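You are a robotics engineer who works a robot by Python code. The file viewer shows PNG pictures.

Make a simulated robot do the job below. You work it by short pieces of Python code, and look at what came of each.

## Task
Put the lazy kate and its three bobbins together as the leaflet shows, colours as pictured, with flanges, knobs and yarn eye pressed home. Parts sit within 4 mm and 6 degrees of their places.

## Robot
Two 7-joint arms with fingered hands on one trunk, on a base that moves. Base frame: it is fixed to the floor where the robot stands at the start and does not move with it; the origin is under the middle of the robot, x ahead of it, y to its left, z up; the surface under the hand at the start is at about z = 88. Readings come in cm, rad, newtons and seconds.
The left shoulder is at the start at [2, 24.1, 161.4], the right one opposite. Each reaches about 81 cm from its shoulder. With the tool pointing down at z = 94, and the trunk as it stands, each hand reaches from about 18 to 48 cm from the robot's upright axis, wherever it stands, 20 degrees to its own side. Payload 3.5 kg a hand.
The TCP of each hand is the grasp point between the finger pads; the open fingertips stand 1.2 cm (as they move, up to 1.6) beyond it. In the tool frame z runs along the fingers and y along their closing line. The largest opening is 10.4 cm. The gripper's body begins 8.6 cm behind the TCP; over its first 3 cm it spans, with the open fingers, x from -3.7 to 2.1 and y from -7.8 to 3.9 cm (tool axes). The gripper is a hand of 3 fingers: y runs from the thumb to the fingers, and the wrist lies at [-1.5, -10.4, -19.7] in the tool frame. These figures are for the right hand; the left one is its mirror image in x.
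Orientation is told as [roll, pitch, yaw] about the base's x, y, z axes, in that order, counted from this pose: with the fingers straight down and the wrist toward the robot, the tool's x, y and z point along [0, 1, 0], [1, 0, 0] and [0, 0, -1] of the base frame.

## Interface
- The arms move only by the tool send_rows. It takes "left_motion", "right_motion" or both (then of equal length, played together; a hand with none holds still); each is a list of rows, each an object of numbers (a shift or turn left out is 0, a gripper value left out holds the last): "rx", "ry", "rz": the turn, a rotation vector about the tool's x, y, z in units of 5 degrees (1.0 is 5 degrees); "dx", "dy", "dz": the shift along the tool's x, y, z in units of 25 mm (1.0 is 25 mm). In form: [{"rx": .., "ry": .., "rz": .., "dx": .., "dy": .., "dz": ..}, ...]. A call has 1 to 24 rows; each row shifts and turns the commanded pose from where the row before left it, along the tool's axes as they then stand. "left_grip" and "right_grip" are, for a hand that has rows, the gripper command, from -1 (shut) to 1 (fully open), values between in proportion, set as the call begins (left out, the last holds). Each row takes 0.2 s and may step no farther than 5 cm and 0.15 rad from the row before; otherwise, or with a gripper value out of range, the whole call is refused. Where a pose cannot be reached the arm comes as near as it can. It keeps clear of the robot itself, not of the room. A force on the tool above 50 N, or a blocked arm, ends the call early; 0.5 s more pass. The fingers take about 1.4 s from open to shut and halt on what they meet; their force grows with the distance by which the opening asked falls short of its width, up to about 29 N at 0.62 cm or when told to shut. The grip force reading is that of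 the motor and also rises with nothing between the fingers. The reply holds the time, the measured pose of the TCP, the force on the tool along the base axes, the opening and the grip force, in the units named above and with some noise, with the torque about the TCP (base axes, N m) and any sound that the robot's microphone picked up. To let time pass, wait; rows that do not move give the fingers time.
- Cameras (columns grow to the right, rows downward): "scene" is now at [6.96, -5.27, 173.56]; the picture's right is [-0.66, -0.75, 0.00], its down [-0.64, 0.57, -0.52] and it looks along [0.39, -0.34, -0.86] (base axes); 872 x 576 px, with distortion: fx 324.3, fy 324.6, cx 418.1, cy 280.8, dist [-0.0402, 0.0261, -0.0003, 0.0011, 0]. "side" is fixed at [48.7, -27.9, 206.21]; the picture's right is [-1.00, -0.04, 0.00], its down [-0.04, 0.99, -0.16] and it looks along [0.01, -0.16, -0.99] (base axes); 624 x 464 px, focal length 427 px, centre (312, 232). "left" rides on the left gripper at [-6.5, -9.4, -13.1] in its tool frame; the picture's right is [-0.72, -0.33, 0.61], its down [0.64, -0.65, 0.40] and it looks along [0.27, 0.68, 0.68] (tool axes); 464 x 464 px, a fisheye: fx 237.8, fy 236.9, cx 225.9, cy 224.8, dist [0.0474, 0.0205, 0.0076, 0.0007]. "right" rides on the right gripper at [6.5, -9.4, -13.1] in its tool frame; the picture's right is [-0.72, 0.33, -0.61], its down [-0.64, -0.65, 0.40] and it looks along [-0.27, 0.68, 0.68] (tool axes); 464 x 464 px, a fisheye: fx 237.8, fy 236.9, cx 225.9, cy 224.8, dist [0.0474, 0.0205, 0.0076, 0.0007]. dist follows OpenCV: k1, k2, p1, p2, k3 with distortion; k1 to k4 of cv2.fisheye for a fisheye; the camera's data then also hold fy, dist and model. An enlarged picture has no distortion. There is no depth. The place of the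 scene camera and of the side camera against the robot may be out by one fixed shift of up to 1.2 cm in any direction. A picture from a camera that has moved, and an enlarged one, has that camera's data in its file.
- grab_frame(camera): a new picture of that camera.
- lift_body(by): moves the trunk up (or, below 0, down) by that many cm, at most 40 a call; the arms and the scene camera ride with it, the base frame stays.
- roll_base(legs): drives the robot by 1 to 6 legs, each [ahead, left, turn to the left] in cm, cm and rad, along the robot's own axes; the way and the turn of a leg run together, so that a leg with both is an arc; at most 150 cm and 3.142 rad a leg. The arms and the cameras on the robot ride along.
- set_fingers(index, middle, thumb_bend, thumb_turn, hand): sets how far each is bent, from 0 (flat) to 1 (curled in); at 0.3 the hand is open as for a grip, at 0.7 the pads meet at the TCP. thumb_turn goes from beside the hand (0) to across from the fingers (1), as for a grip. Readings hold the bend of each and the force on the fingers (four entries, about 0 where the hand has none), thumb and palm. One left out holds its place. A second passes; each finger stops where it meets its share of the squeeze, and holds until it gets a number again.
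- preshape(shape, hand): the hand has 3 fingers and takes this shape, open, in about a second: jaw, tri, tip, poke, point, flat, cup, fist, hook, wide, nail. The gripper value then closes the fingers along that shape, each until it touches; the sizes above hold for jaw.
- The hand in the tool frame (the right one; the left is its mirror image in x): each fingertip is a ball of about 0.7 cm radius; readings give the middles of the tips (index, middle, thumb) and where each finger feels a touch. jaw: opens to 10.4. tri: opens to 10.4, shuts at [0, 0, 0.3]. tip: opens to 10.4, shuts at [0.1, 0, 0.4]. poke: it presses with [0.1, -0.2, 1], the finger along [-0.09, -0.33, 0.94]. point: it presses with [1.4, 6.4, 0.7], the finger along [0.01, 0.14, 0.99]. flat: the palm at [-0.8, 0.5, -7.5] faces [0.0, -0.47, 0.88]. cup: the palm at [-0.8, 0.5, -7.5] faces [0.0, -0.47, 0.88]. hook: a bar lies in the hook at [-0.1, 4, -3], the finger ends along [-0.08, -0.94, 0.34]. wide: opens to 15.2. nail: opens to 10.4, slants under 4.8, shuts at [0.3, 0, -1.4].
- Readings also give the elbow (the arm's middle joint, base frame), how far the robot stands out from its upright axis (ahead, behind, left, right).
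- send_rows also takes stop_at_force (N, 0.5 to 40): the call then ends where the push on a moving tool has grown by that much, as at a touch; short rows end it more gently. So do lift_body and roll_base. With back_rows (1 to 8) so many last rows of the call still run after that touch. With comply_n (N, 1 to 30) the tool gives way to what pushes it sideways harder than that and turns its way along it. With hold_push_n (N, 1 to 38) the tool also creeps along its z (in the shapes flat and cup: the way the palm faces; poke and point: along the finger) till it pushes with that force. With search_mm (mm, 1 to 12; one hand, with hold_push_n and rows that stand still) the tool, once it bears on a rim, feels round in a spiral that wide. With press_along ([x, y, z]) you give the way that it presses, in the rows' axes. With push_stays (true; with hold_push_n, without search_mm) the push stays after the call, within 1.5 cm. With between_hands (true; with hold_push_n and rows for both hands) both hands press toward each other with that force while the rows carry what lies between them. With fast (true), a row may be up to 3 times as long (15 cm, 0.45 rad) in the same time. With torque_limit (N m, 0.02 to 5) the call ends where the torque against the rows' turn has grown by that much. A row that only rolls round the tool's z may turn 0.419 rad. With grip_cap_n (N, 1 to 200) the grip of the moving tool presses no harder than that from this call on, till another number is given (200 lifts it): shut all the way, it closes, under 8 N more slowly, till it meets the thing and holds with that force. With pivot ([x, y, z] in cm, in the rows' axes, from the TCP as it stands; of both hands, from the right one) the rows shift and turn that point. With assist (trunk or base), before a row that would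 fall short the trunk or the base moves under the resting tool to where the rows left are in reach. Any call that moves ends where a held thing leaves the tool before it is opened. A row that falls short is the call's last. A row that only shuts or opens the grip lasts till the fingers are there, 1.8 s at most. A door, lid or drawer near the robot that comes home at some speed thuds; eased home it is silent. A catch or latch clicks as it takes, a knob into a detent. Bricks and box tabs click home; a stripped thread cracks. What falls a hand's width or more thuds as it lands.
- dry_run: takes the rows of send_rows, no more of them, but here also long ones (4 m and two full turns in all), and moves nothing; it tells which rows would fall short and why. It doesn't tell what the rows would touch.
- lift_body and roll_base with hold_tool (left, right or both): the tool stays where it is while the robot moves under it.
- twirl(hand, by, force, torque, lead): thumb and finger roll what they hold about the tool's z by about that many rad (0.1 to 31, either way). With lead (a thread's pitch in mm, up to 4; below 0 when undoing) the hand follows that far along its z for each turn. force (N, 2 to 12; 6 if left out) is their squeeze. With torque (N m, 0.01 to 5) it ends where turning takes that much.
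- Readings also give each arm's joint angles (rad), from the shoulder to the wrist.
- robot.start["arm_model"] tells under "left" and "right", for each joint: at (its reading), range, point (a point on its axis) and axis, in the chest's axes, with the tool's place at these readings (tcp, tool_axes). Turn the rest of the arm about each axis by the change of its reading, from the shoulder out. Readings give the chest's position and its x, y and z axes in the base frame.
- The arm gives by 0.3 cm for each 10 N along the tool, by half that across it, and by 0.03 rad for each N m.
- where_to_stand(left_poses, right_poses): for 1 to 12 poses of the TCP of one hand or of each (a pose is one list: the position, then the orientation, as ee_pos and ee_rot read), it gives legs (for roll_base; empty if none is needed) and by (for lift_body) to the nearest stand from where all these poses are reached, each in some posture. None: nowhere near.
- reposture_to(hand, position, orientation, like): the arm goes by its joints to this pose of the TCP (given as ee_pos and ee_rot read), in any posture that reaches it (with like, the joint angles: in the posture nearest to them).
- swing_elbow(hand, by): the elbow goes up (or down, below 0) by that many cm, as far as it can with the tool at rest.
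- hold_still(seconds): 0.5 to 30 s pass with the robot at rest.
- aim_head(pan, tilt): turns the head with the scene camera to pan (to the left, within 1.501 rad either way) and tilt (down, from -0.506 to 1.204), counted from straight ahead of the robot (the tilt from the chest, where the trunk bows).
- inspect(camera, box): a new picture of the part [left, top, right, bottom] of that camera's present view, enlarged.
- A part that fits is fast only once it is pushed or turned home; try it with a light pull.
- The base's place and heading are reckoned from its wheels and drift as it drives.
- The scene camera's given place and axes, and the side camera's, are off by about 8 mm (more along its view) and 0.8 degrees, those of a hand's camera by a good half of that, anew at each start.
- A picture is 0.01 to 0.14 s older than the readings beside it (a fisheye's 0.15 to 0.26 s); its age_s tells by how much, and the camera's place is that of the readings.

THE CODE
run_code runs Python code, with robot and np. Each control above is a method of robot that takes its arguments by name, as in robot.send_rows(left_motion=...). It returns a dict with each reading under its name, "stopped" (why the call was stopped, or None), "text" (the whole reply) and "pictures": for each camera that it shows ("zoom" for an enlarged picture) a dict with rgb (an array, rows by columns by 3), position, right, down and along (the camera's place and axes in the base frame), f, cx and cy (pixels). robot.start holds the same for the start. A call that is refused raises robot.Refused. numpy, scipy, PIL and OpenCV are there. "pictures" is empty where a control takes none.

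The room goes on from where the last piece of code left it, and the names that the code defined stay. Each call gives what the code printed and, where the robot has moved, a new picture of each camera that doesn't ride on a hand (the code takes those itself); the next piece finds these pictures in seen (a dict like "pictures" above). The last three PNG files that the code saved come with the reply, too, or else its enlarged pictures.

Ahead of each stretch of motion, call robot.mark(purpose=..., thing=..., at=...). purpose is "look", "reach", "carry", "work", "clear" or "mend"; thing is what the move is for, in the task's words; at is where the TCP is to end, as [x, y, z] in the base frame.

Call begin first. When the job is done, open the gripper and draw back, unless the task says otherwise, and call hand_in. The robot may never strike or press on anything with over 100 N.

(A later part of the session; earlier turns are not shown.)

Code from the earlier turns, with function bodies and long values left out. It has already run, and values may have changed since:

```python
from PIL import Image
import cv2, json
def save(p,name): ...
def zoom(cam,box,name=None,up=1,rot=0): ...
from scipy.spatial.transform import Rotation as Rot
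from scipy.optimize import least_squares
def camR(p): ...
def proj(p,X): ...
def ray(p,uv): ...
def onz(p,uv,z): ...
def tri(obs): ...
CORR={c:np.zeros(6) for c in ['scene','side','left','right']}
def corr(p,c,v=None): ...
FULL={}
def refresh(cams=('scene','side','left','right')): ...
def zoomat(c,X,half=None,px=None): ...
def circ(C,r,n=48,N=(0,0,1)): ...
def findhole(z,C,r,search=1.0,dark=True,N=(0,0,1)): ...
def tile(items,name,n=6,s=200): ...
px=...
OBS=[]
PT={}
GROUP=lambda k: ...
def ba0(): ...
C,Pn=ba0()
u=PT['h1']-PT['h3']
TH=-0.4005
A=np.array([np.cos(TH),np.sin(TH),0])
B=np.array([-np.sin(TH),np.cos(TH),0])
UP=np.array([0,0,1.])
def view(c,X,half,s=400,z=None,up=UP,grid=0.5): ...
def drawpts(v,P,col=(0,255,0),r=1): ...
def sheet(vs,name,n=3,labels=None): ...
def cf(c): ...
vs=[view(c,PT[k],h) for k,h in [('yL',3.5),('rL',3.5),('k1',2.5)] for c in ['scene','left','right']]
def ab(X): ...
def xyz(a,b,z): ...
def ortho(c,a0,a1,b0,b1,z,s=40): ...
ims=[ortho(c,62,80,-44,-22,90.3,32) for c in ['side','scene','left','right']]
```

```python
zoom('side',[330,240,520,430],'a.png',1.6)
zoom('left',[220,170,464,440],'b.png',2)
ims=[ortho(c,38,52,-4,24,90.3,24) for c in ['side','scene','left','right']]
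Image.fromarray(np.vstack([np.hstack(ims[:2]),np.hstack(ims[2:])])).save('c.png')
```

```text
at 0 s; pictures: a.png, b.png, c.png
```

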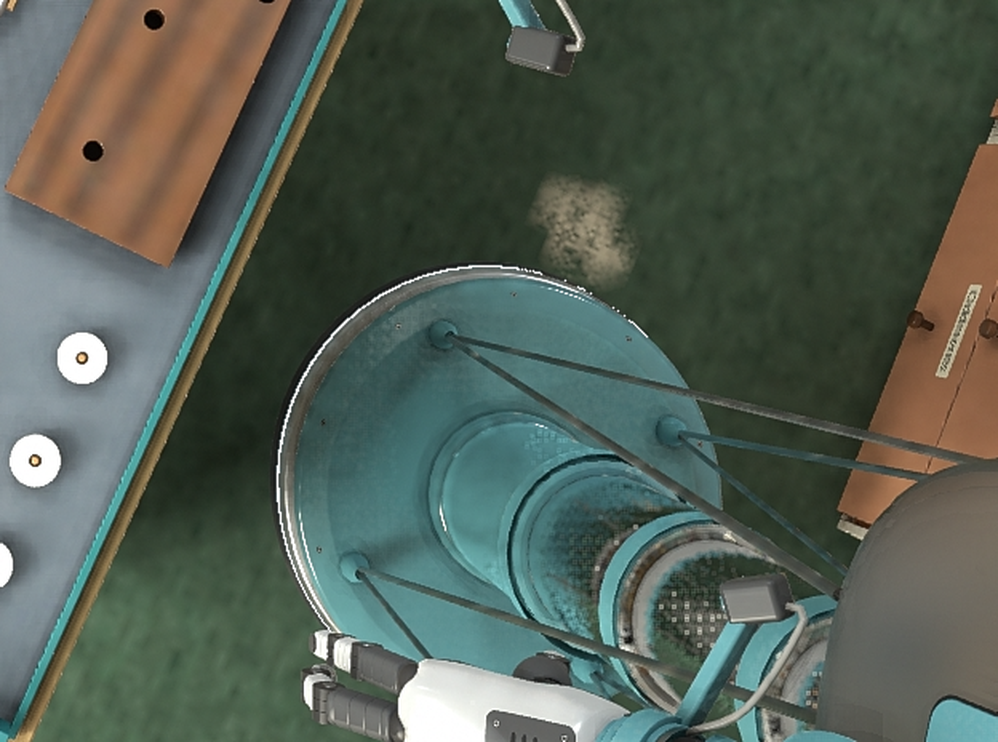

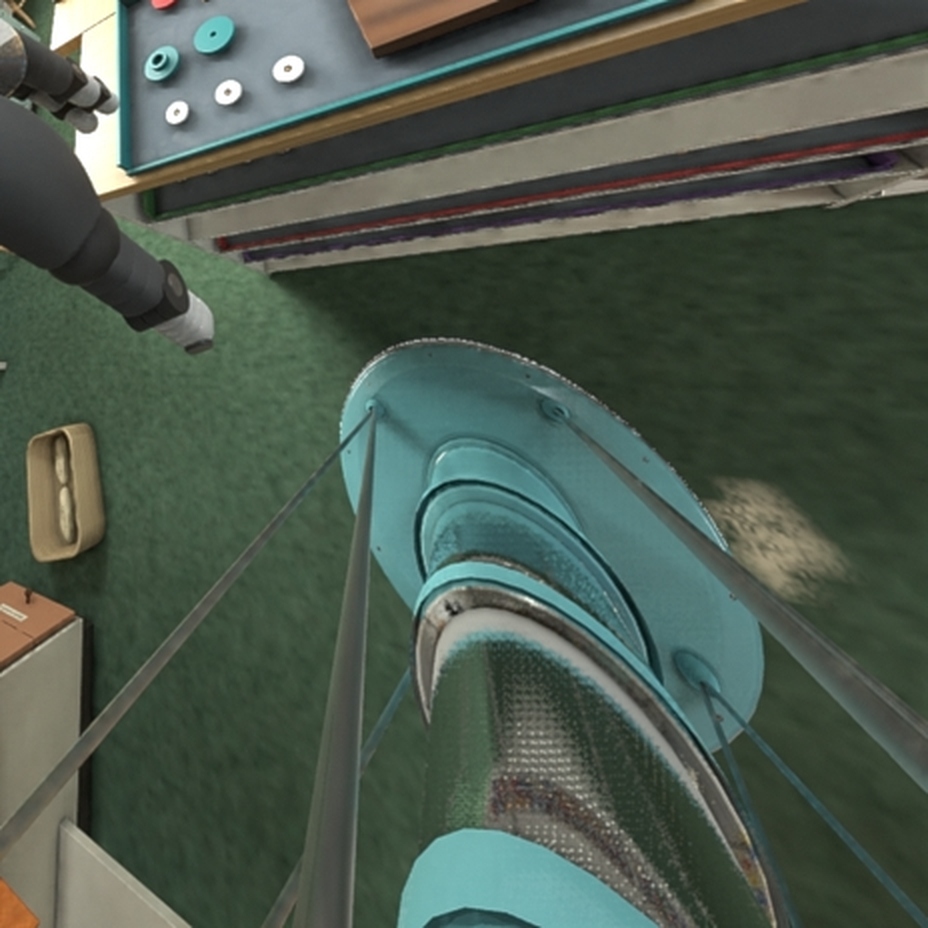

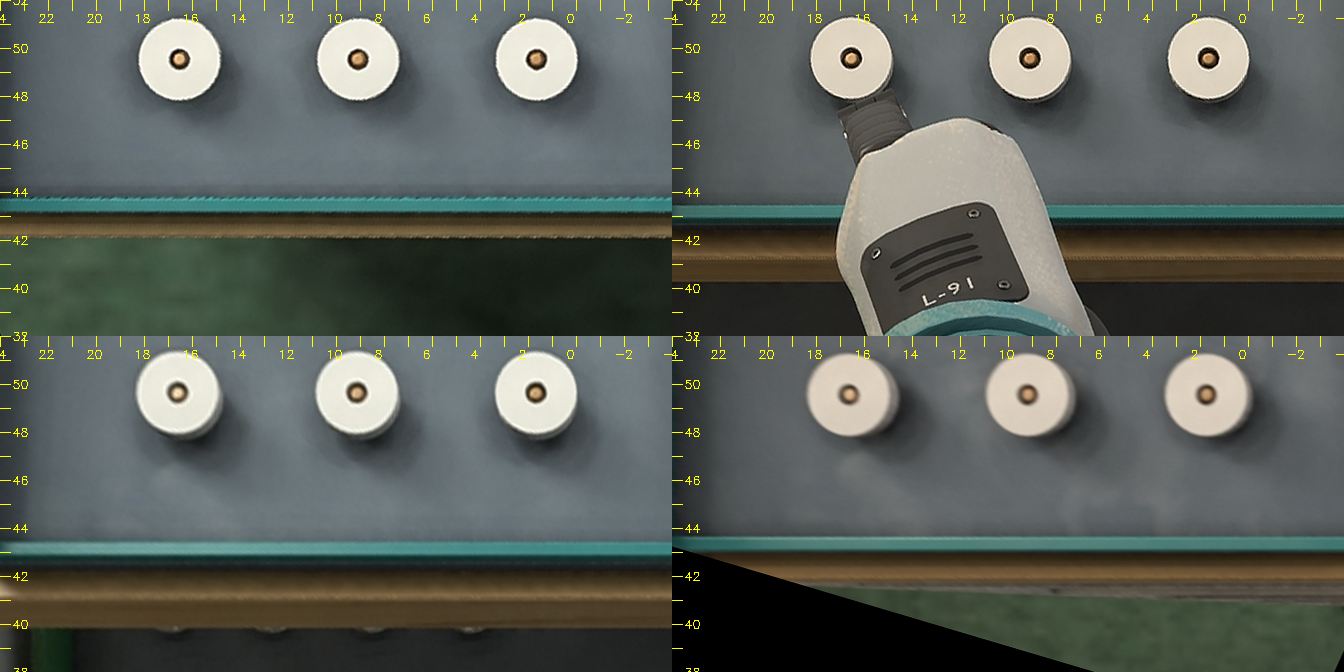

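```python
RREF=np.array([[0,1,0],[1,0,0],[0,0,-1.]]).T
def Rof(rpy): return Rot.from_euler('xyz',rpy).as_matrix()@RREF
def rpyof(R): return Rot.from_matrix(R@RREF.T).as_euler('xyz')
def Rt(roll=0,pitch=0,yaw=0): return Rof([np.radians(roll),np.radians(pitch),np.radians(yaw)+TH])
AM=robot.start['arm_model']
def fk(h,q):
    m=AM[h]; R=np.eye(3); t=np.zeros(3); pts=[]
    for i in range(7):
        p=np.array(m['point'][i]); ax=np.array(m['axis'][i]); ax=ax/np.linalg.norm(ax)
        pts.append(R@p+t)
        Ri=Rot.from_rotvec(ax*(q[i]-m['at'][i])).as_matrix()
        t=t+R@(p-Ri@p); R=R@Ri
    return R@np.array(m['tcp'])+t, R@np.array(m['tool_axes']).T, np.array(pts)
def ik(h,P,R,q0,chest,w=0.02):
    cp,cR=chest; Pl=cR.T@(np.array(P)-cp); Rl=cR.T@R; rg=np.array(AM[h]['range'])
    def f(q):
        p,r,_=fk(h,q); return np.r_[p-Pl,Rot.from_matrix(r@Rl.T).as_rotvec()*20,w*(q-q0)]
    o=least_squares(f,np.clip(q0,rg[:,0]+.03,rg[:,1]-.03),bounds=(rg[:,0]+.02,rg[:,1]-.02))
    pts=fk(h,o.x)[2]@cR.T+cp
    return o.x,np.linalg.norm(o.fun[:6]),pts
ST=robot.start
chest=(xyz(13,-21,131.4),Rot.from_euler('z',TH).as_matrix())
tests=[('left','rod1',(64.9,-16,90.9),(8,0,0)),('left','rod3',(72.8,-16,90.9),(8,0,0)),('left','ins3',(54.8,-31,100.4),(-82,0,0)),('left','ins1',(54.8,-11.2,100.4),(-82,0,0)),
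('left','w3',(49.5,16.5,90.4),(-25,0,20)),('left','wash h3 top',(54.8,-31,108),(-25,0,20)),('left','wash h3',(54.8,-31,93),(-25,0,20)),('left','wash h1 top',(54.8,-11,108),(-25,0,20)),('left','rL',(73,15.9,92),(-25,0,25)),
('right','yL',(73.2,-55.4,92),(25,0,-25)),('right','yL put',(54.8,-31,108),(25,0,-25)),('right','barrel h1',(54.8,-11,114),(0,0,20)),('right','barrel h3',(54.8,-31,114),(0,0,0)),('right','k2',(73.6,-28,91),(0,0,30)),('right','yU',(48.2,-62.3,91),(0,0,0))]
for h,n,p,r in tests:
    q0=np.array([0.5,0.7,-0.6,1.5,0,-0.8,0.8])
    q,e,pts=ik(h,xyz(*p),Rt(*r),q0,chest)
    print(h,n,q,round(e,2),'elbow',ab(pts[3]),'reach',round(np.linalg.norm(pts[5]-pts[1]),1))
print(robot.where_to_stand(left_poses=[[*xyz(*p),*rpyof(Rt(*r))] for h,n,p,r in tests if h=='left'],right_poses=[[*xyz(*p),*rpyof(Rt(*r))] for h,n,p,r in tests if h=='right']))
```

```text
left rod1 [ 0.642  0.049 -0.859  1.344 -0.048 -1.386  0.785] 0.0 elbow [ 34.598   2.334 108.306] reach 49.0
left rod3 [ 0.864 -0.106 -0.785  0.814 -0.003 -1.118  0.701] 0.0 elbow [ 38.962  -2.175 113.612] reach 55.5
left ins3 [ 0.322  0.299 -0.93   1.62   0.639 -0.125  1.28 ] 0.0 elbow [ 25.97    9.715 103.956] reach 44.2
left ins1 [-0.051  0.18   0.011  1.724  1.534 -0.927  0.13 ] 0.0 elbow [ 16.367   8.481 101.625] reach 42.2
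left w3 [-0.452  1.135 -0.098  1.958  0.594 -0.514  1.16 ] 0.0 elbow [ 11.895  30.263 118.45 ] reach 37.2
left wash h3 top [ 0.502 -0.272 -0.835  1.851 -0.297 -1.784  1.255] 0.0 elbow [ 30.389  -7.109 107.361] reach 39.5
left wash h3 [ 0.267 -0.174 -0.858  1.609 -0.402 -1.33   1.371] 0.0 elbow [ 24.55   -4.326 103.61 ] reach 44.4
left wash h1 top [ 0.444  0.323 -0.561  2.314  0.188 -1.808  1.228] 0.0 elbow [ 29.681  11.161 106.169] reach 28.7
left rL [ 0.598  0.597 -0.396  1.093  0.751 -0.798  0.589] 0.0 elbow [ 31.585  19.09  111.764] reach 52.6
right yL [ 0.595  0.573 -0.426  1.139  0.682 -0.813  0.678] 0.0 elbow [ 31.726 -60.413 111.34 ] reach 52.0
right yL put [ 0.42   0.251 -0.559  2.315  0.066 -1.866  1.232] 0.0 elbow [ 29.277 -51.051 105.355] reach 28.6
right barrel h1 [ 0.964 -0.191 -0.894  1.722  0.298 -1.904  0.753] 0.0 elbow [ 40.001 -37.138 116.216] reach 42.2
right barrel h3 [ 1.065  0.452 -0.935  2.179  0.666 -1.987  1.174] 0.0 elbow [ 40.442 -56.157 119.255] reach 32.0
right k2 [ 0.877  0.068 -0.711  0.831  0.621 -0.906 -0.094] 0.0 elbow [ 39.623 -45.236 113.74 ] reach 55.4
right yU [ 0.138  1.474 -0.834  2.009  0.431 -0.567  1.134] 0.0 elbow [ 17.598 -74.87  126.687] reach 36.0
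{'stopped': None, 'text': 'legs: [[0.0, -22.5, 0.0], [0.0, 0.0, -0.262]]\nby: -60.0', 'legs': [[0.0, -22.5, 0.0], [0.0, 0.0, -0.262]], 'by': -60.0, 'pictures': {}}
at 0 s; pictures: scene, side
```

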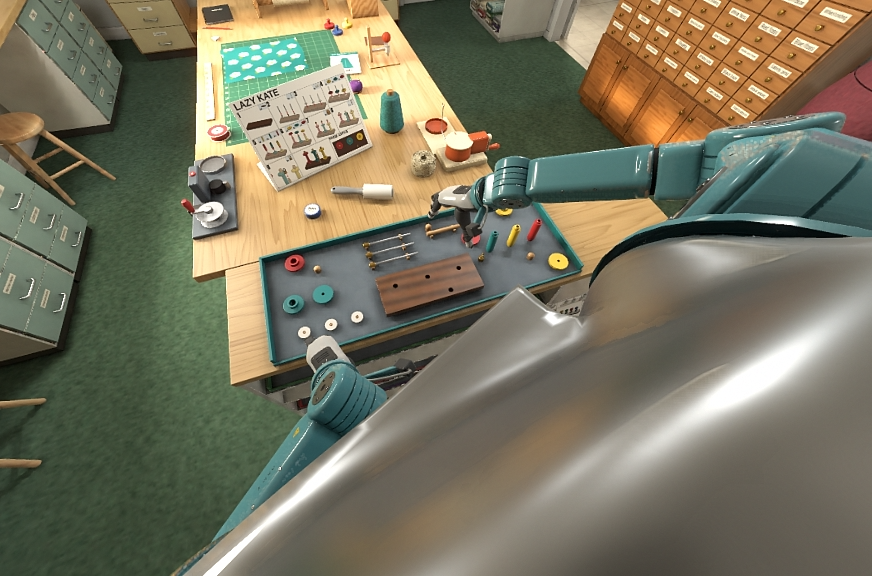

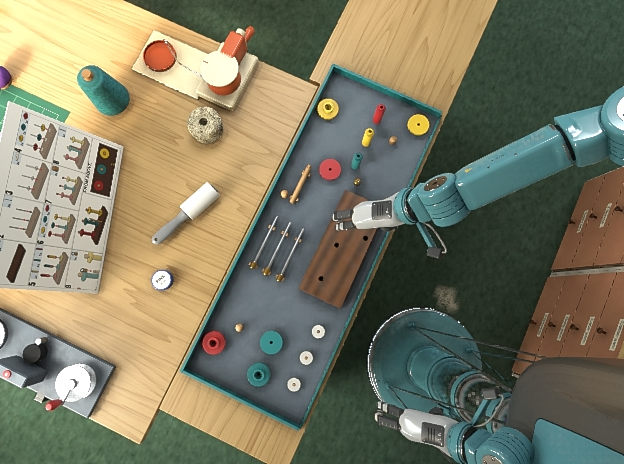

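```python
LAST=dict(robot.start)
def upd(r):
    for k,v in r.items():
        if k not in('pictures',): LAST[k]=v
    return r
def show(r=None,hs=('left','right')):
    r=LAST if r is None else r
    print('t',r.get('t'),'stopped:',r.get('stopped'))
    for h in hs:
        print(' ',h,'pos',ab(r[h+'_ee_pos']),'rpy',np.degrees(np.array(r[h+'_ee_rot'])-[0,0,TH]).round(1),'F',r[h+'_wrist_force'],'w',r[h+'_gripper_width'],'gf',r[h+'_gripper_force'],'q',r[h+'_joint angles'],'elb',ab(r[h+'_elbow']).round(0))
tgt=xyz(12.5,-21,0); th=TH
v=Rot.from_euler('z',-th/2).apply(tgt)/np.sinc(th/2/np.pi)
print(v)
robot.mark(purpose='reach',thing='lazy kate parts',at=list(tgt+Rot.from_euler('z',TH).apply(LAST['left_ee_pos'])))
r=upd(robot.roll_base(legs=[[float(v[0]),float(v[1]),float(th)]])); print(r['text'])
r=upd(robot.aim_head(pan=0.0,tilt=1.0)); show()
print(ab([*LAST['robot x, y, heading'][:2],0]),LAST['robot x, y, heading'])
```

```text
[  8.127 -23.222   0.   ]
t: 2.5
left_ee_pos: [26.7, -40.87, 115.88]
left_ee_rot: [0.0, -0.001, -0.403]
left_wrist_force: [0.3, -0.4, -0.2]
left_ft_torque: [0.02, -0.03, -0.04]
left_gripper_width: 10.39
left_gripper_force: 0.0
left_shape: jaw
left_bend: [0.3, 0.3, 0.3, 0.97]
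left_finger forces: [0.1, 0.0, 0.1, 0.1, 0.1, 0.0]
left_fingertips: [[-0.55, 5.85, 0.28], [1.17, 5.85, 0.39], [-0.03, -5.83, 0.21]]
left_joint angles: [0.25, 0.059, -1.288, 1.785, -0.363, -1.611, 1.253]
left_elbow: [21.55, -7.68, 132.15]
right_ee_pos: [21.09, -78.8, 117.21]
right_ee_rot: [0.001, -0.002, -0.402]
right_wrist_force: [0.0, 0.6, 0.4]
right_ft_torque: [-0.03, -0.01, 0.01]
right_gripper_width: 10.35
right_gripper_force: 0.0
right_shape: jaw
right_bend: [0.3, 0.3, 0.3, 0.97]
right_finger forces: [0.0, 0.0, 0.0, 0.0, 0.0, 0.0]
right_fingertips: [[0.59, 5.79, 0.29], [-1.09, 5.88, 0.36], [-0.04, -5.91, 0.21]]
right_joint angles: [-0.019, 1.258, -0.578, 1.813, 0.567, -0.571, 0.806]
right_elbow: [-13.61, -74.5, 150.55]
trunk travel left (down, up): [-70.8, 4.6]
robot x, y, heading: [3.2, -25.09, -0.405]
stands out: [45.2, 24.0, 30.3, 59.1]
chest position: [3.15, -25.0, 161.51]
chest axes: [[0.9198, -0.3925, -0.0005], [0.3925, 0.9198, -0.0007], [0.0007, 0.0005, 1.0]]
head pan, tilt: [-0.726, 1.03]
t 4.0 stopped: None
  left pos [ 40.427 -27.31  115.95 ] rpy [ 0.  -0.1 -0.1] F [-0.5, -0.4, 0.3] w 10.39 gf 0.1 q [0.25, 0.059, -1.288, 1.785, -0.363, -1.611, 1.253] elb [ 23.   1. 132.]
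  right pos [ 50.175 -64.339 117.27 ] rpy [ 0.1 -0.1 -0.1] F [-1.4, -0.2, -0.5] w 10.35 gf 0.0 q [-0.019, 1.258, -0.578, 1.813, 0.565, -0.571, 0.806] elb [ 17. -74. 151.]
[ 12.737 -21.875   0.   ] [3.2, -25.11, -0.405]
at 4 s; pictures: scene, side
```

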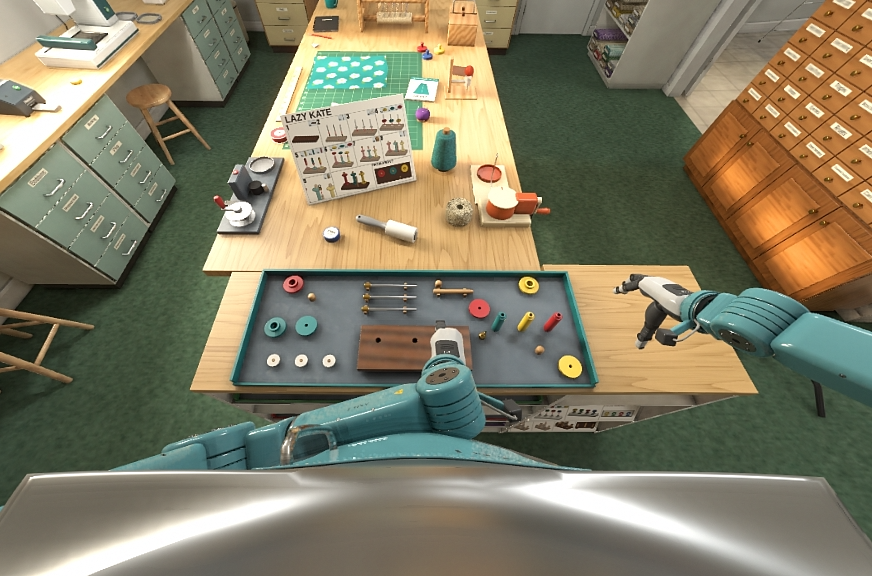

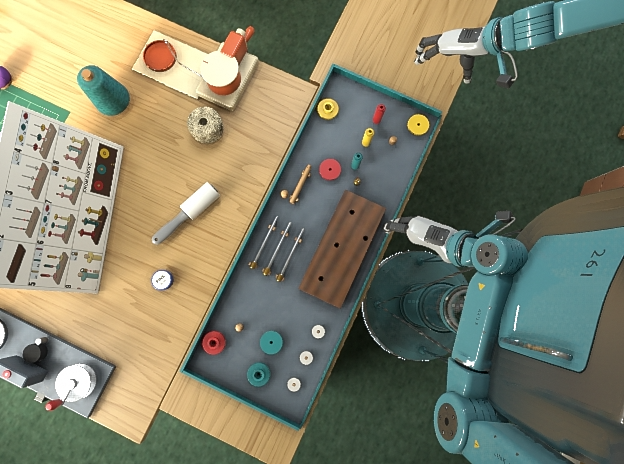

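```python
for o in OBS:
    o['ep']=0
    if o['cam']=='scene': o['cam']='scene0'
CORR['scene0']=CORR['scene'].copy()
EP=1; EPO={0:np.zeros(3)}; VIEW=[0]
RAD={k:(0.72 if k[0]=='h' else 0.445) for k in px}
LM=[k for k in px]     # landmarks that still lie where they were
def collect(cams=('scene','side','left','right'),keys=None,search=0.8,name='lm.png',emax=0.33,keep=True):
    refresh(cams); VIEW[0]+=1; items=[]; new=[]
    for c in cams:
        for k in (keys or LM):
            p=cf(c)
            if (PT[k]-p['position'])@p['along']/np.linalg.norm(PT[k]-p['position'])<0.55: continue
            try: z=zoomat(c,PT[k],2)
            except robot.Refused as e: continue
            if z is None: continue
            u=proj(corr(z,c),PT[k])[0]
            if not(20<u[0]<z['rgb'].shape[1]-20 and 20<u[1]<z['rgb'].shape[0]-20): continue
            cc,r,e,Q,sc=findhole(z,PT[k],RAD[k],search)
            sca=z['f']/np.linalg.norm(PT[k]-p['position'])
            ok=abs(r/RAD[k]-1)<0.06 and (e<emax or e/sca<0.008) and sc>0.3
            if ok:
                items.append((z,cc,Q,f'{k} {c} {r:.2f} {e:.2f}'))
                new.append(dict(k=k,cam=c,p={a:b for a,b in z.items() if a!='rgb'},uv=cc,view=VIEW[0],ep=EP))
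    if name and items: tile(items,name,10,130)
    if keep: OBS.extend(new)
    return new
def mv(p,w):
    """small shift/turn of a camera pose, in base axes about its own place"""
    q=dict(p); Rr=Rot.from_rotvec(w[3:]).as_matrix()
    q['position']=p['position']+w[:3]
    for a in('right','down','along'): q[a]=Rr@p[a]
    return q
def epo(p,e):
    q=dict(p); Rr=Rot.from_euler('z',e[2]).as_matrix()
    q['position']=Rr@p['position']+[e[0],e[1],0]
    for a in('right','down','along'): q[a]=Rr@p[a]
    return q
VN={}
def ba(verbose=True,sp=0.06,sr=0.0012):
    global TH,A,B
    keys=sorted({o['k'] for o in OBS}); cams=sorted({o['cam'] for o in OBS}); grs=sorted({GROUP(k) or k for k in keys})
    vws=sorted({(o['view'],o['cam']) for o in OBS if o['cam']!='side'}); eps=[e for e in EPO if e!=EP]
    nC=6*len(cams); nP=2*len(keys); nG=len(grs); nV=6*len(vws)
    x0=np.r_[np.concatenate([CORR[c] for c in cams]),np.concatenate([PT[k][:2] for k in keys]),[PT[[k for k in keys if (GROUP(k) or k)==g][0]][2] for g in grs],np.concatenate([VN.get(v,np.zeros(6)) for v in vws]),np.concatenate([EPO[e] for e in eps])]
    G={}
    for o in OBS: G.setdefault((o['view'],o['cam']),[]).append(o)
    GD={}
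    for g,os in G.items():
        GD[g]=(os[0]['p'],np.array([(o['uv']-[o['p']['cx'],o['p']['cy']])/o['p']['f'] for o in os]),[keys.index(o['k']) for o in os],os[0]['ep'])
    gi=[grs.index(GROUP(k) or k) for k in keys]
    def un(x):
        C={c:x[6*i:6*i+6] for i,c in enumerate(cams)}
        Pn=np.c_[x[nC:nC+nP].reshape(-1,2),x[nC+nP:nC+nP+nG][gi]]
        V={v:x[nC+nP+nG+6*i:nC+nP+nG+6*i+6] for i,v in enumerate(vws)}
        E={e:x[nC+nP+nG+nV+3*i:][:3] for i,e in enumerate(eps)}
        return C,Pn,V,E
    def f(x):
        C,Pn,V,E=un(x); r=[]
        for g,(p,n,ii,ep) in GD.items():
            p=corr(p,g[1],C[g[1]])
            if g[1]!='side':
                p=mv(p,V[g])
                if ep!=EP: p=epo(p,E[ep])
            Xc=(Pn[ii]-p['position'])@camR(p)
            r.append(((Xc[:,:2]/Xc[:,2:]-n)*Xc[:,2:]/0.008).ravel())
        for c in cams:
            st,s2=(0.3,0.006) if c in('left','right') else (1.0,0.012)
            r+=[C[c][:3]/st,C[c][3:]/s2]
        for v in vws: r+=[V[v][:3]/sp,V[v][3:]/sr]
        for e in eps: r.append(E[e]/[1.5,1.5,0.03])
        return np.concatenate(r)
    o=least_squares(f,x0,loss='soft_l1',f_scale=2.5,x_scale='jac'); C,Pn,V,E=un(o.x)
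    sd=np.sqrt(np.diag(np.linalg.inv(o.jac.T@o.jac)))
    for c in C: CORR[c]=C[c].copy()
    for k,X in zip(keys,Pn): PT[k]=X
    VN.update(V); EPO.update(E)
    u=PT['h1']-PT['h3']; TH=np.arctan2(u[1],u[0])-np.pi/2; A=np.array([np.cos(TH),np.sin(TH),0]);B=np.array([-np.sin(TH),np.cos(TH),0])
    res=o.fun[:2*len(OBS)]*0.008
    if verbose:
        print('n',len(OBS),'rms',np.sqrt(np.mean(res**2)).round(4),'max',np.abs(res).max().round(3),'TH',TH,'h2',ab(PT['h2']),'sd',sd[nC+2*keys.index('h2'):][:2],sd[nC+nP+grs.index('board')])
        for c in C: print(' ',c,C[c][:3],np.degrees(C[c][3:]),'sd',sd[6*cams.index(c):][:3])
        print('  view shifts max',np.abs(np.array(list(V.values()))).max(0),'ep',E)
# layout in the tray frame, relative to hole h2
H20=ab(PT['h2']).copy()
new=collect(search=1.2); print([(o['k'],o['cam']) for o in new])
zoom('scene',[480,385,640,450],'a.png',1.2)
```

```text
[('h1', 'scene'), ('h2', 'scene'), ('w1', 'scene'), ('w2', 'scene'), ('w3', 'scene'), ('tU', 'scene'), ('yU', 'scene'), ('rU', 'scene'), ('tB', 'scene'), ('yB', 'scene'), ('rB', 'scene'), ('h1', 'side'), ('h2', 'side'), ('h3', 'side'), ('h4', 'side'), ('w1', 'side'), ('w2', 'side'), ('w3', 'side'), ('tU', 'side'), ('yU', 'side'), ('rU', 'side'), ('tB', 'side'), ('yB', 'side'), ('rB', 'side'), ('h2', 'left'), ('h3', 'left'), ('h4', 'left'), ('w1', 'left'), ('w2', 'left'), ('w3', 'left'), ('tU', 'left'), ('yU', 'left'), ('rU', 'left'), ('tB', 'left'), ('yB', 'left'), ('rB', 'left'), ('yU', 'right'), ('rU', 'right'), ('tB', 'right'), ('yB', 'right'), ('rB', 'right')]
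at 4 s; pictures: lm.png, a.png
```

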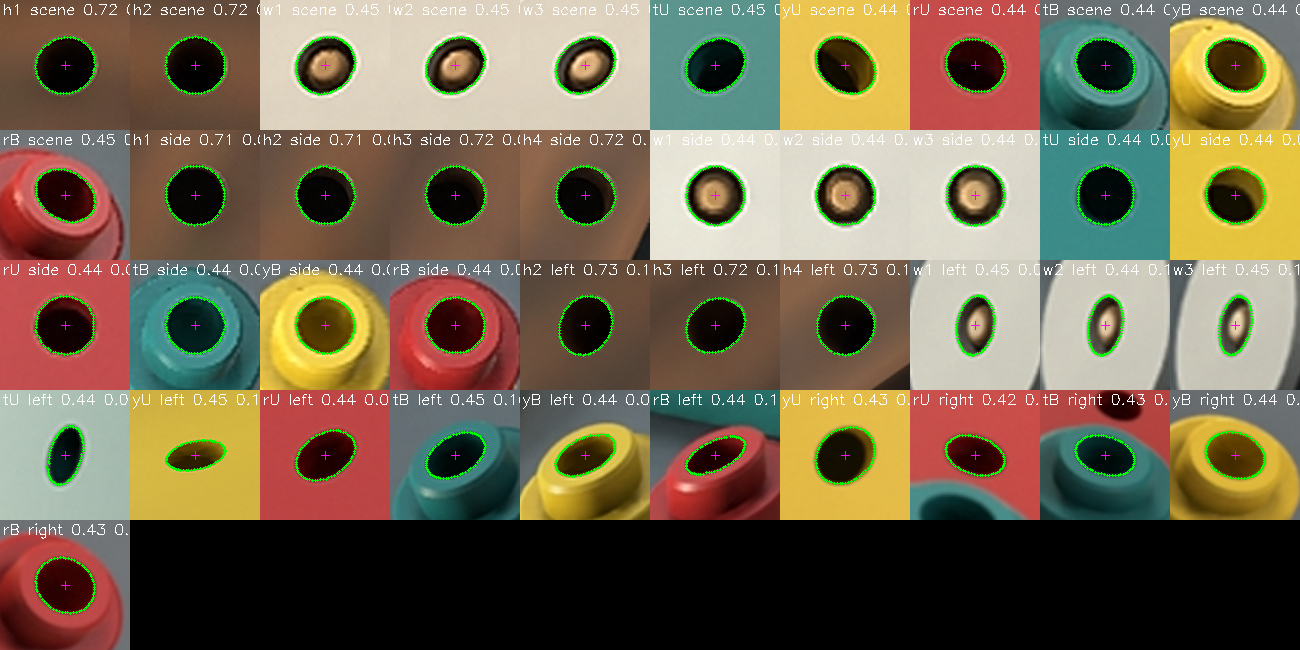

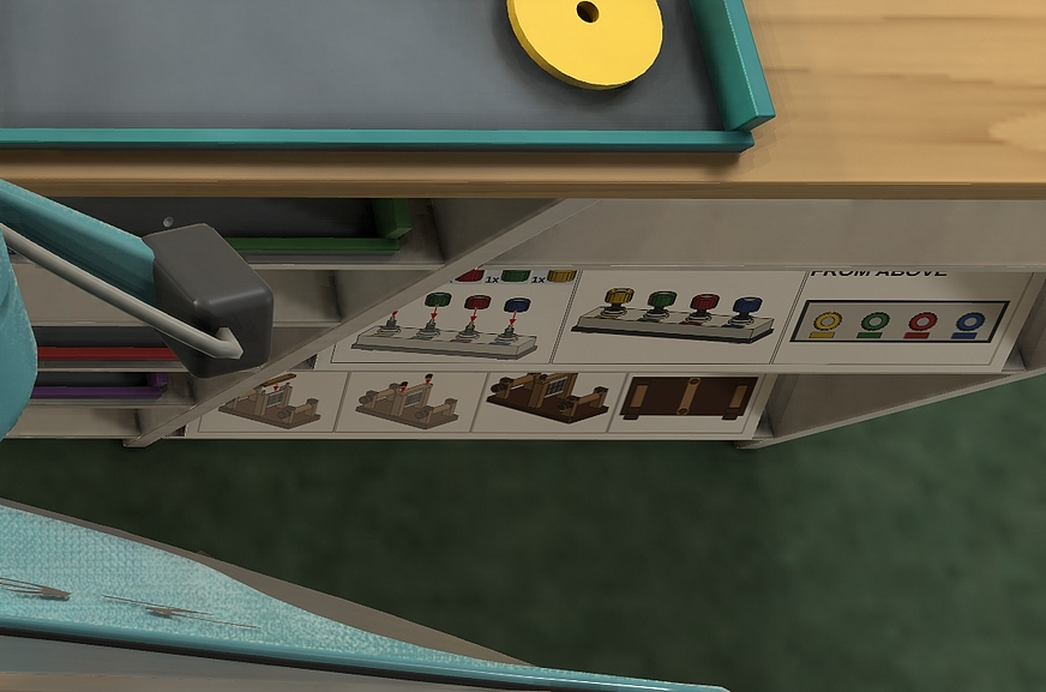

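```python
LAY={k:ab(PT[k]) for k in PT}
def ab(X):
    d=np.array(X,float)-PT['h2']; return np.array([d@A,d@B,d[2]])+H20
def xyz(a,b,z): return PT['h2']+(a-H20[0])*A+(b-H20[1])*B+(z-H20[2])*UP
import time; t0=time.time()
ba(); print(time.time()-t0, PT['h2'])
for k in LM: print(k,ab(PT[k])-LAY[k])
def pose(h): return np.array(LAST[h+'_ee_pos'],float),Rof(LAST[h+'_ee_rot'])
# sphere model of the right hand (tool frame); left is mirrored in x
def seg(p,q,r0,r1,n): return [(*(np.array(p)+(np.array(q)-np.array(p))*t),r0+(r1-r0)*t) for t in np.linspace(0,1,n)]
HM=np.array(seg((-1.5,-10.4,-19.7),(-1.3,-6.2,-14.2),5.2,4.2,3)+seg((-1.2,-4,-12),(-0.8,1.5,-9),3.3,2.6,4)+seg((0,-4.8,-10),(0,-4,-5),2.3,1.6,3)+[(6.9,-10.4,-14.1,2.6)]+seg((6.9,-10.4,-14.1),(2,-8,-16),1.2,1.2,3))
def hm(h): 
    m=HM.copy()
    if h=='left': m[:,0]*=-1
    return m
vs=[]
for h in ['left','right']:
    P,Rr=pose(h)
    for c in ['scene','side']:
        v=view(c,P+Rr@[0,-5,-11],17,600)
        for s in hm(h):
            X=P+Rr@s[:3]; u=proj(v,X)[0]; cv2.circle(v['rgb'],tuple(u.astype(int)),int(s[3]*v['f']/np.linalg.norm(X-v['position'])),(255,255,0),1)
        drawpts(v,P+np.array(LAST[h+'_fingertips'])@Rr.T,(255,0,0),4)
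        vs.append(v)
sheet(vs,'a.png',2)
```

```text
n 82 rms 0.004 max 0.015 TH -0.4019750735880687 h2 [ 54.775 -21.116  92.14 ] sd [0.302 0.248] 0.4126435816064391
  left [-0.048  0.122 -0.013] [ 0.192 -0.23  -0.629] sd [0.204 0.225 0.207]
  right [0.005 0.035 0.04 ] [-0.331 -0.038  0.15 ] sd [0.217 0.22  0.226]
  scene [-0.021 -0.605 -0.256] [-0.662  0.468 -0.501] sd [0.282 0.251 0.386]
  scene0 [-0.449 -0.789 -0.208] [-0.727  0.493 -0.434] sd [0.238 0.24  0.414]
  side [ 0.817 -0.412  0.659] [-0.905  0.032  0.34 ] sd [0.366 0.277 0.627]
  view shifts max [0.012 0.027 0.066 0.    0.    0.   ] ep {0: array([-0.17 , -0.852, -0.002])}
0.7512457370758057 [ 41.864 -41.628  92.265]
h1 [-0.    -0.023  0.   ]
h2 [0. 0. 0.]
h3 [0.    0.023 0.   ]
h4 [0.013 0.009 0.   ]
w1 [ 0.003 -0.061  0.035]
w2 [ 0.005 -0.085  0.035]
w3 [ 0.006 -0.104  0.035]
tU [-0.025 -0.09   0.021]
yU [0.016 0.095 0.021]
rU [-0.026  0.053  0.021]
tB [-0.002  0.059 -0.017]
yB [-0.001  0.077 -0.017]
rB [-0.003  0.088 -0.017]
at 4 s; pictures: a.png
```

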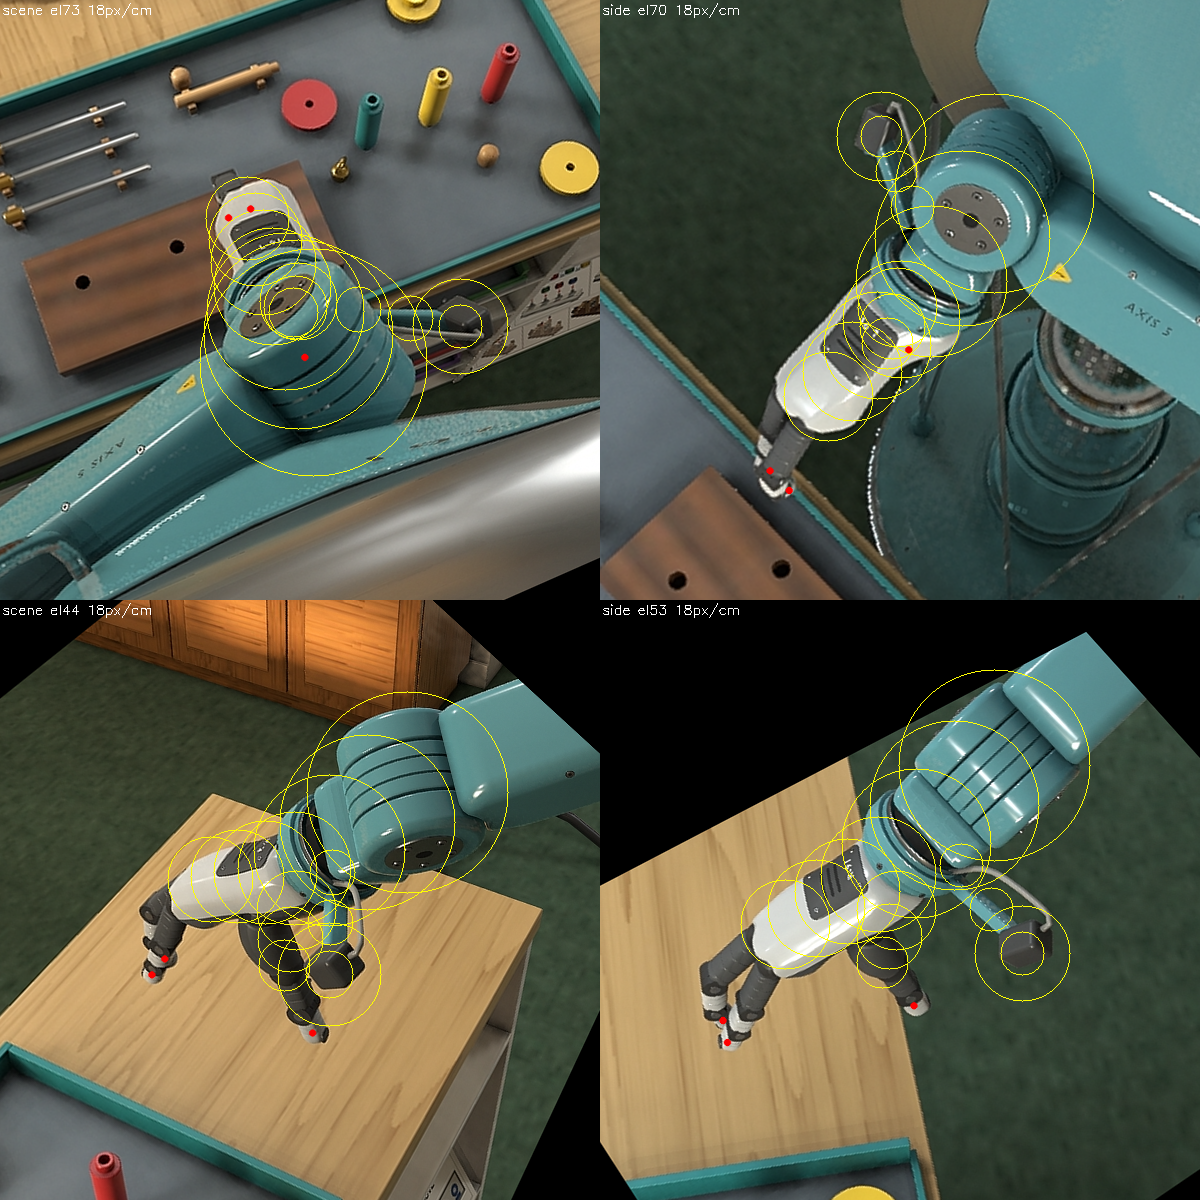

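```python
from scipy.spatial.transform import Slerp
CMD={}
def start(h):
    P,Rr=pose(h)
    if h in CMD:
        Pc,Rc=CMD[h]
        if np.linalg.norm(P-Pc)<0.25 and Rot.from_matrix(Rc.T@Rr).magnitude()<0.015: return Pc,Rc
    return P,Rr
def dense(P0,R0,wps,blend=4.0):
    W=[(np.array(P0,float),R0)]+[(np.array(w[0],float),w[1]) for w in wps]
    bl=[None]+[(w[2] if len(w)>2 else blend) for w in wps]
    def lerp(a,b,t): return a[0]+(b[0]-a[0])*t, a[1]@Rot.from_rotvec(Rot.from_matrix(a[1].T@b[1]).as_rotvec()*t).as_matrix()
    def L(a,b): return max(np.linalg.norm(a[0]-b[0]),Rot.from_matrix(a[1].T@b[1]).magnitude()*20,1e-6)
    out=[W[0]]; cur=W[0]
    for i in range(1,len(W)):
        if i<len(W)-1:
            a=lerp(W[i],W[i-1],min(0.5,bl[i]/L(W[i],W[i-1]))); b=lerp(W[i],W[i+1],min(0.5,bl[i]/L(W[i],W[i+1])))
            out+=[lerp(cur,a,t) for t in np.linspace(0,1,25)[1:]]
            out+=[lerp(lerp(a,W[i],t),lerp(W[i],b,t),t) for t in np.linspace(0,1,17)[1:]]; cur=b
        else: out+=[lerp(cur,W[i],t) for t in np.linspace(0,1,25)[1:]]
    return out
def plan(P0,R0,wps,v=4.0,w=0.13,acc=1.1,blend=4.0,n=None):
    D=dense(P0,R0,wps,blend); Ps=np.array([d[0] for d in D]); Rs=Rot.from_matrix(np.array([d[1] for d in D]))
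    ds=np.maximum(np.linalg.norm(np.diff(Ps,axis=0),axis=1),(Rs[:-1].inv()*Rs[1:]).magnitude()*v/w)+1e-7
    s=np.r_[0,np.cumsum(ds)]; N=n or 1
    while True:
        k=np.arange(N); st=np.minimum(np.minimum((k+0.6)*acc,(N-k-0.6)*acc),v)
        if n or st.sum()>=s[-1]: break
        N+=1
    ss=np.clip(np.cumsum(st)/st.sum()*s[-1],0,s[-1])
    return [(np.array([np.interp(x,s,Ps[:,j]) for j in range(3)]),r.as_matrix()) for x,r in zip(ss,Slerp(s,Rs)(ss))]
def torows(P0,R0,path):
    rows=[]
    for P,Rr in path:
        d=R0.T@(P-P0)/2.5; r=Rot.from_matrix(R0.T@Rr).as_rotvec()/np.radians(5)
        rows.append(dict(dx=float(d[0]),dy=float(d[1]),dz=float(d[2]),rx=float(r[0]),ry=float(r[1]),rz=float(r[2]))); P0,R0=P,Rr
    return rows
def gval(wd): return float(np.clip(2*wd/10.4-1,-1,1))
def dry(h,wps,**kw):
    P0,R0=start(h); rows=torows(P0,R0,plan(P0,R0,wps,**kw)[:24]); r=robot.dry_run(**{h+'_motion':rows}); print(len(rows),r['text'])
def extra(r):
    ks=('t:','left_','right_','trunk','robot x','stands','chest','head')
    t=[l for l in r['text'].split('\n') if not l.startswith(ks)]
    if t: print('   >>',' | '.join(t))
def go(h,wps,grip=None,v=4.0,w=0.13,acc=1.1,blend=4.0,tail=0,quiet=False,**kw):
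    P0,R0=start(h); path=plan(P0,R0,wps,v,w,acc,blend); rows=torows(P0,R0,path)+[{}]*tail
    for i in range(0,len(rows),24):
        a={h+'_motion':rows[i:i+24]}
        if grip is not None and i==0: a[h+'_grip']=grip
        r=upd(robot.send_rows(**a,**kw)); extra(r)
        if r['stopped']: break
    if r['stopped']: CMD.pop(h,None)
    else: CMD[h]=path[-1]
    P,Rr=pose(h)
    if not quiet:
        print(len(rows),'rows; miss',(ab(P)-ab(path[-1][0])),np.degrees(Rot.from_matrix(Rr@path[-1][1].T).as_rotvec()).round(2)); show(hs=(h,))
    return r
robot.mark(purpose='reach',thing='first rod',at=list(xyz(63.5,-16,104)))
wp=[(xyz(63.5,-16,114),Rt(8,0,0))]
dry('left',wp)
r=go('left',wp,grip=gval(2.6))
print(LAST['left_fingertips'])
```

```text
10 every row is in reach
left fingertips at the last pose, as now bent (base frame): [[57.1, -43.1, 113.7], [57.9, -41.5, 113.9], [46.6, -38.0, 113.9]]
   >> left joints allow a turn about the tool's z of: [1.571, -0.698]
10 rows; miss [0.255 0.101 0.045] [ 0.26  0.26 -0.06]
t 6.4 stopped: None
  left pos [ 63.755 -15.899 114.045] rpy [ 8.1  0.3 -0.1] F [0.4, 0.1, -0.2] w 2.55 gf 0.1 q [0.648, 0.073, -1.023, 1.169, -0.023, -1.204, 0.946] elb [ 34.   3. 138.]
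[[-0.57, 1.99, 0.38], [1.11, 2.02, 0.48], [0.0, -2.12, 0.35]]
at 6 s; pictures: scene, side
```

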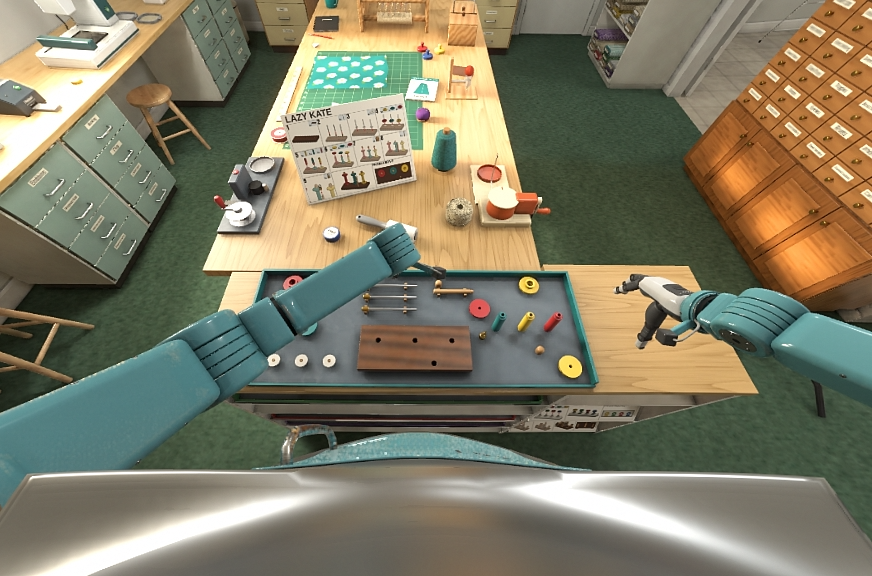

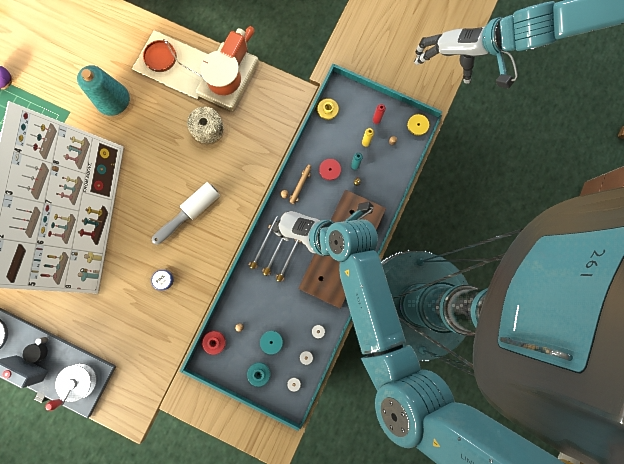

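```python
new=collect(cams=('scene','left')); print([(o['k'],o['cam']) for o in new]); ba()
r=upd(robot.lift_body(by=-11)); extra(r); show()
r=upd(robot.lift_body(by=-19,hold_tool='both')); extra(r); show(); print(LAST['chest position'],LAST['chest axes'],LAST['stands out'])
CMD.clear()
new=collect(cams=('scene','left','right')); print([(o['k'],o['cam']) for o in new]); ba()
Image.fromarray(FULL['left']['rgb']).resize((928,928),Image.LANCZOS).save('left.png')
```

```text
[('h1', 'scene'), ('h2', 'scene'), ('h3', 'scene'), ('h4', 'scene'), ('w1', 'scene'), ('w2', 'scene'), ('w3', 'scene'), ('yU', 'scene'), ('rU', 'scene'), ('tB', 'scene'), ('yB', 'scene'), ('rB', 'scene'), ('h1', 'left'), ('h2', 'left'), ('w1', 'left'), ('w2', 'left'), ('w3', 'left'), ('tU', 'left'), ('rU', 'left')]
n 101 rms 0.0039 max 0.015 TH -0.4005359867303473 h2 [ 54.775 -21.116  92.14 ] sd [0.22  0.211] 0.259299319150178
  left [-0.136  0.309  0.009] [ 0.115 -0.246 -0.721] sd [0.2   0.213 0.202]
  right [0.066 0.064 0.167] [-0.279 -0.09   0.087] sd [0.203 0.206 0.216]
  scene [-0.377 -0.723 -0.787] [-0.677  0.421 -0.583] sd [0.218 0.231 0.24 ]
  scene0 [-0.474 -0.767 -0.817] [-0.738  0.435 -0.526] sd [0.227 0.243 0.245]
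  side [ 0.369 -0.146 -0.302] [-0.918  0.031  0.259] sd [0.248 0.243 0.3  ]
  view shifts max [0.023 0.035 0.069 0.001 0.001 0.001] ep {0: array([-0.072, -0.417, -0.002])}
t 8.2 stopped: None
  left pos [ 63.427 -16.316 103.686] rpy [ 8.1  0.2 -0.1] F [0.4, -0.2, -0.8] w 2.58 gf 0.1 q [0.468, -0.084, -0.644, 1.187, -0.291, -1.171, 0.674] elb [ 30.  -2. 125.]
  right pos [ 49.995 -63.845 106.666] rpy [ 0.1 -0.1 -0.1] F [-0.4, -0.4, 0.0] w 10.35 gf 0.1 q [-0.119, 1.206, -0.429, 1.82, 0.597, -0.607, 0.712] elb [ 16. -73. 139.]
t 11.7 stopped: None
  left pos [ 63.405 -16.369 103.656] rpy [ 8.1  0.1 -0.3] F [-0.2, 0.5, -0.5] w 2.58 gf 0.1 q [0.634, -0.129, -0.565, 1.709, -0.248, -1.772, 0.436] elb [ 35.  -2. 108.]
  right pos [ 50.009 -63.851 106.636] rpy [ 0.1 -0.1 -0.1] F [-0.3, 0.0, 0.1] w 10.35 gf 0.0 q [-0.01, 2.08, -0.504, 2.224, 0.808, -0.368, 1.255] elb [ 20. -72. 145.]
[5.01, -25.95, 131.34] [[0.9182, -0.3919, -0.0575], [0.3925, 0.9197, 0.0], [0.0529, -0.0226, 0.9983]] [56.7, 24.0, 30.0, 58.3]
[('h1', 'scene'), ('h2', 'scene'), ('h3', 'scene'), ('h4', 'scene'), ('w3', 'scene'), ('tU', 'scene'), ('yU', 'scene'), ('rU', 'scene'), ('tB', 'scene'), ('yB', 'scene'), ('rB', 'scene'), ('h1', 'left'), ('h2', 'left'), ('w1', 'left'), ('w2', 'left'), ('w3', 'left'), ('tU', 'left'), ('rU', 'left'), ('yU', 'right'), ('tB', 'right'), ('yB', 'right'), ('rB', 'right')]
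n 123 rms 0.004 max 0.014 TH -0.40004235636731766 h2 [ 54.775 -21.116  92.14 ] sd [0.209 0.2  ] 0.21591841170971013
  left [-0.193  0.268 -0.035] [ 0.044 -0.228 -0.727] sd [0.198 0.206 0.198]
  right [0.036 0.043 0.141] [-0.251 -0.129  0.049] sd [0.196 0.202 0.21 ]
  scene [-0.386 -0.78  -0.773] [-0.698  0.4   -0.61 ] sd [0.203 0.222 0.206]
  scene0 [-0.462 -0.806 -0.83 ] [-0.765  0.411 -0.569] sd [0.224 0.237 0.218]
  side [ 0.36  -0.147 -0.277] [-0.932  0.04   0.229] sd [0.232 0.23  0.229]
  view shifts max [0.046 0.067 0.112 0.001 0.001 0.001] ep {0: array([-0.039, -0.436, -0.003])}
at 12 s; pictures: scene, side, lm.png, left.png
```

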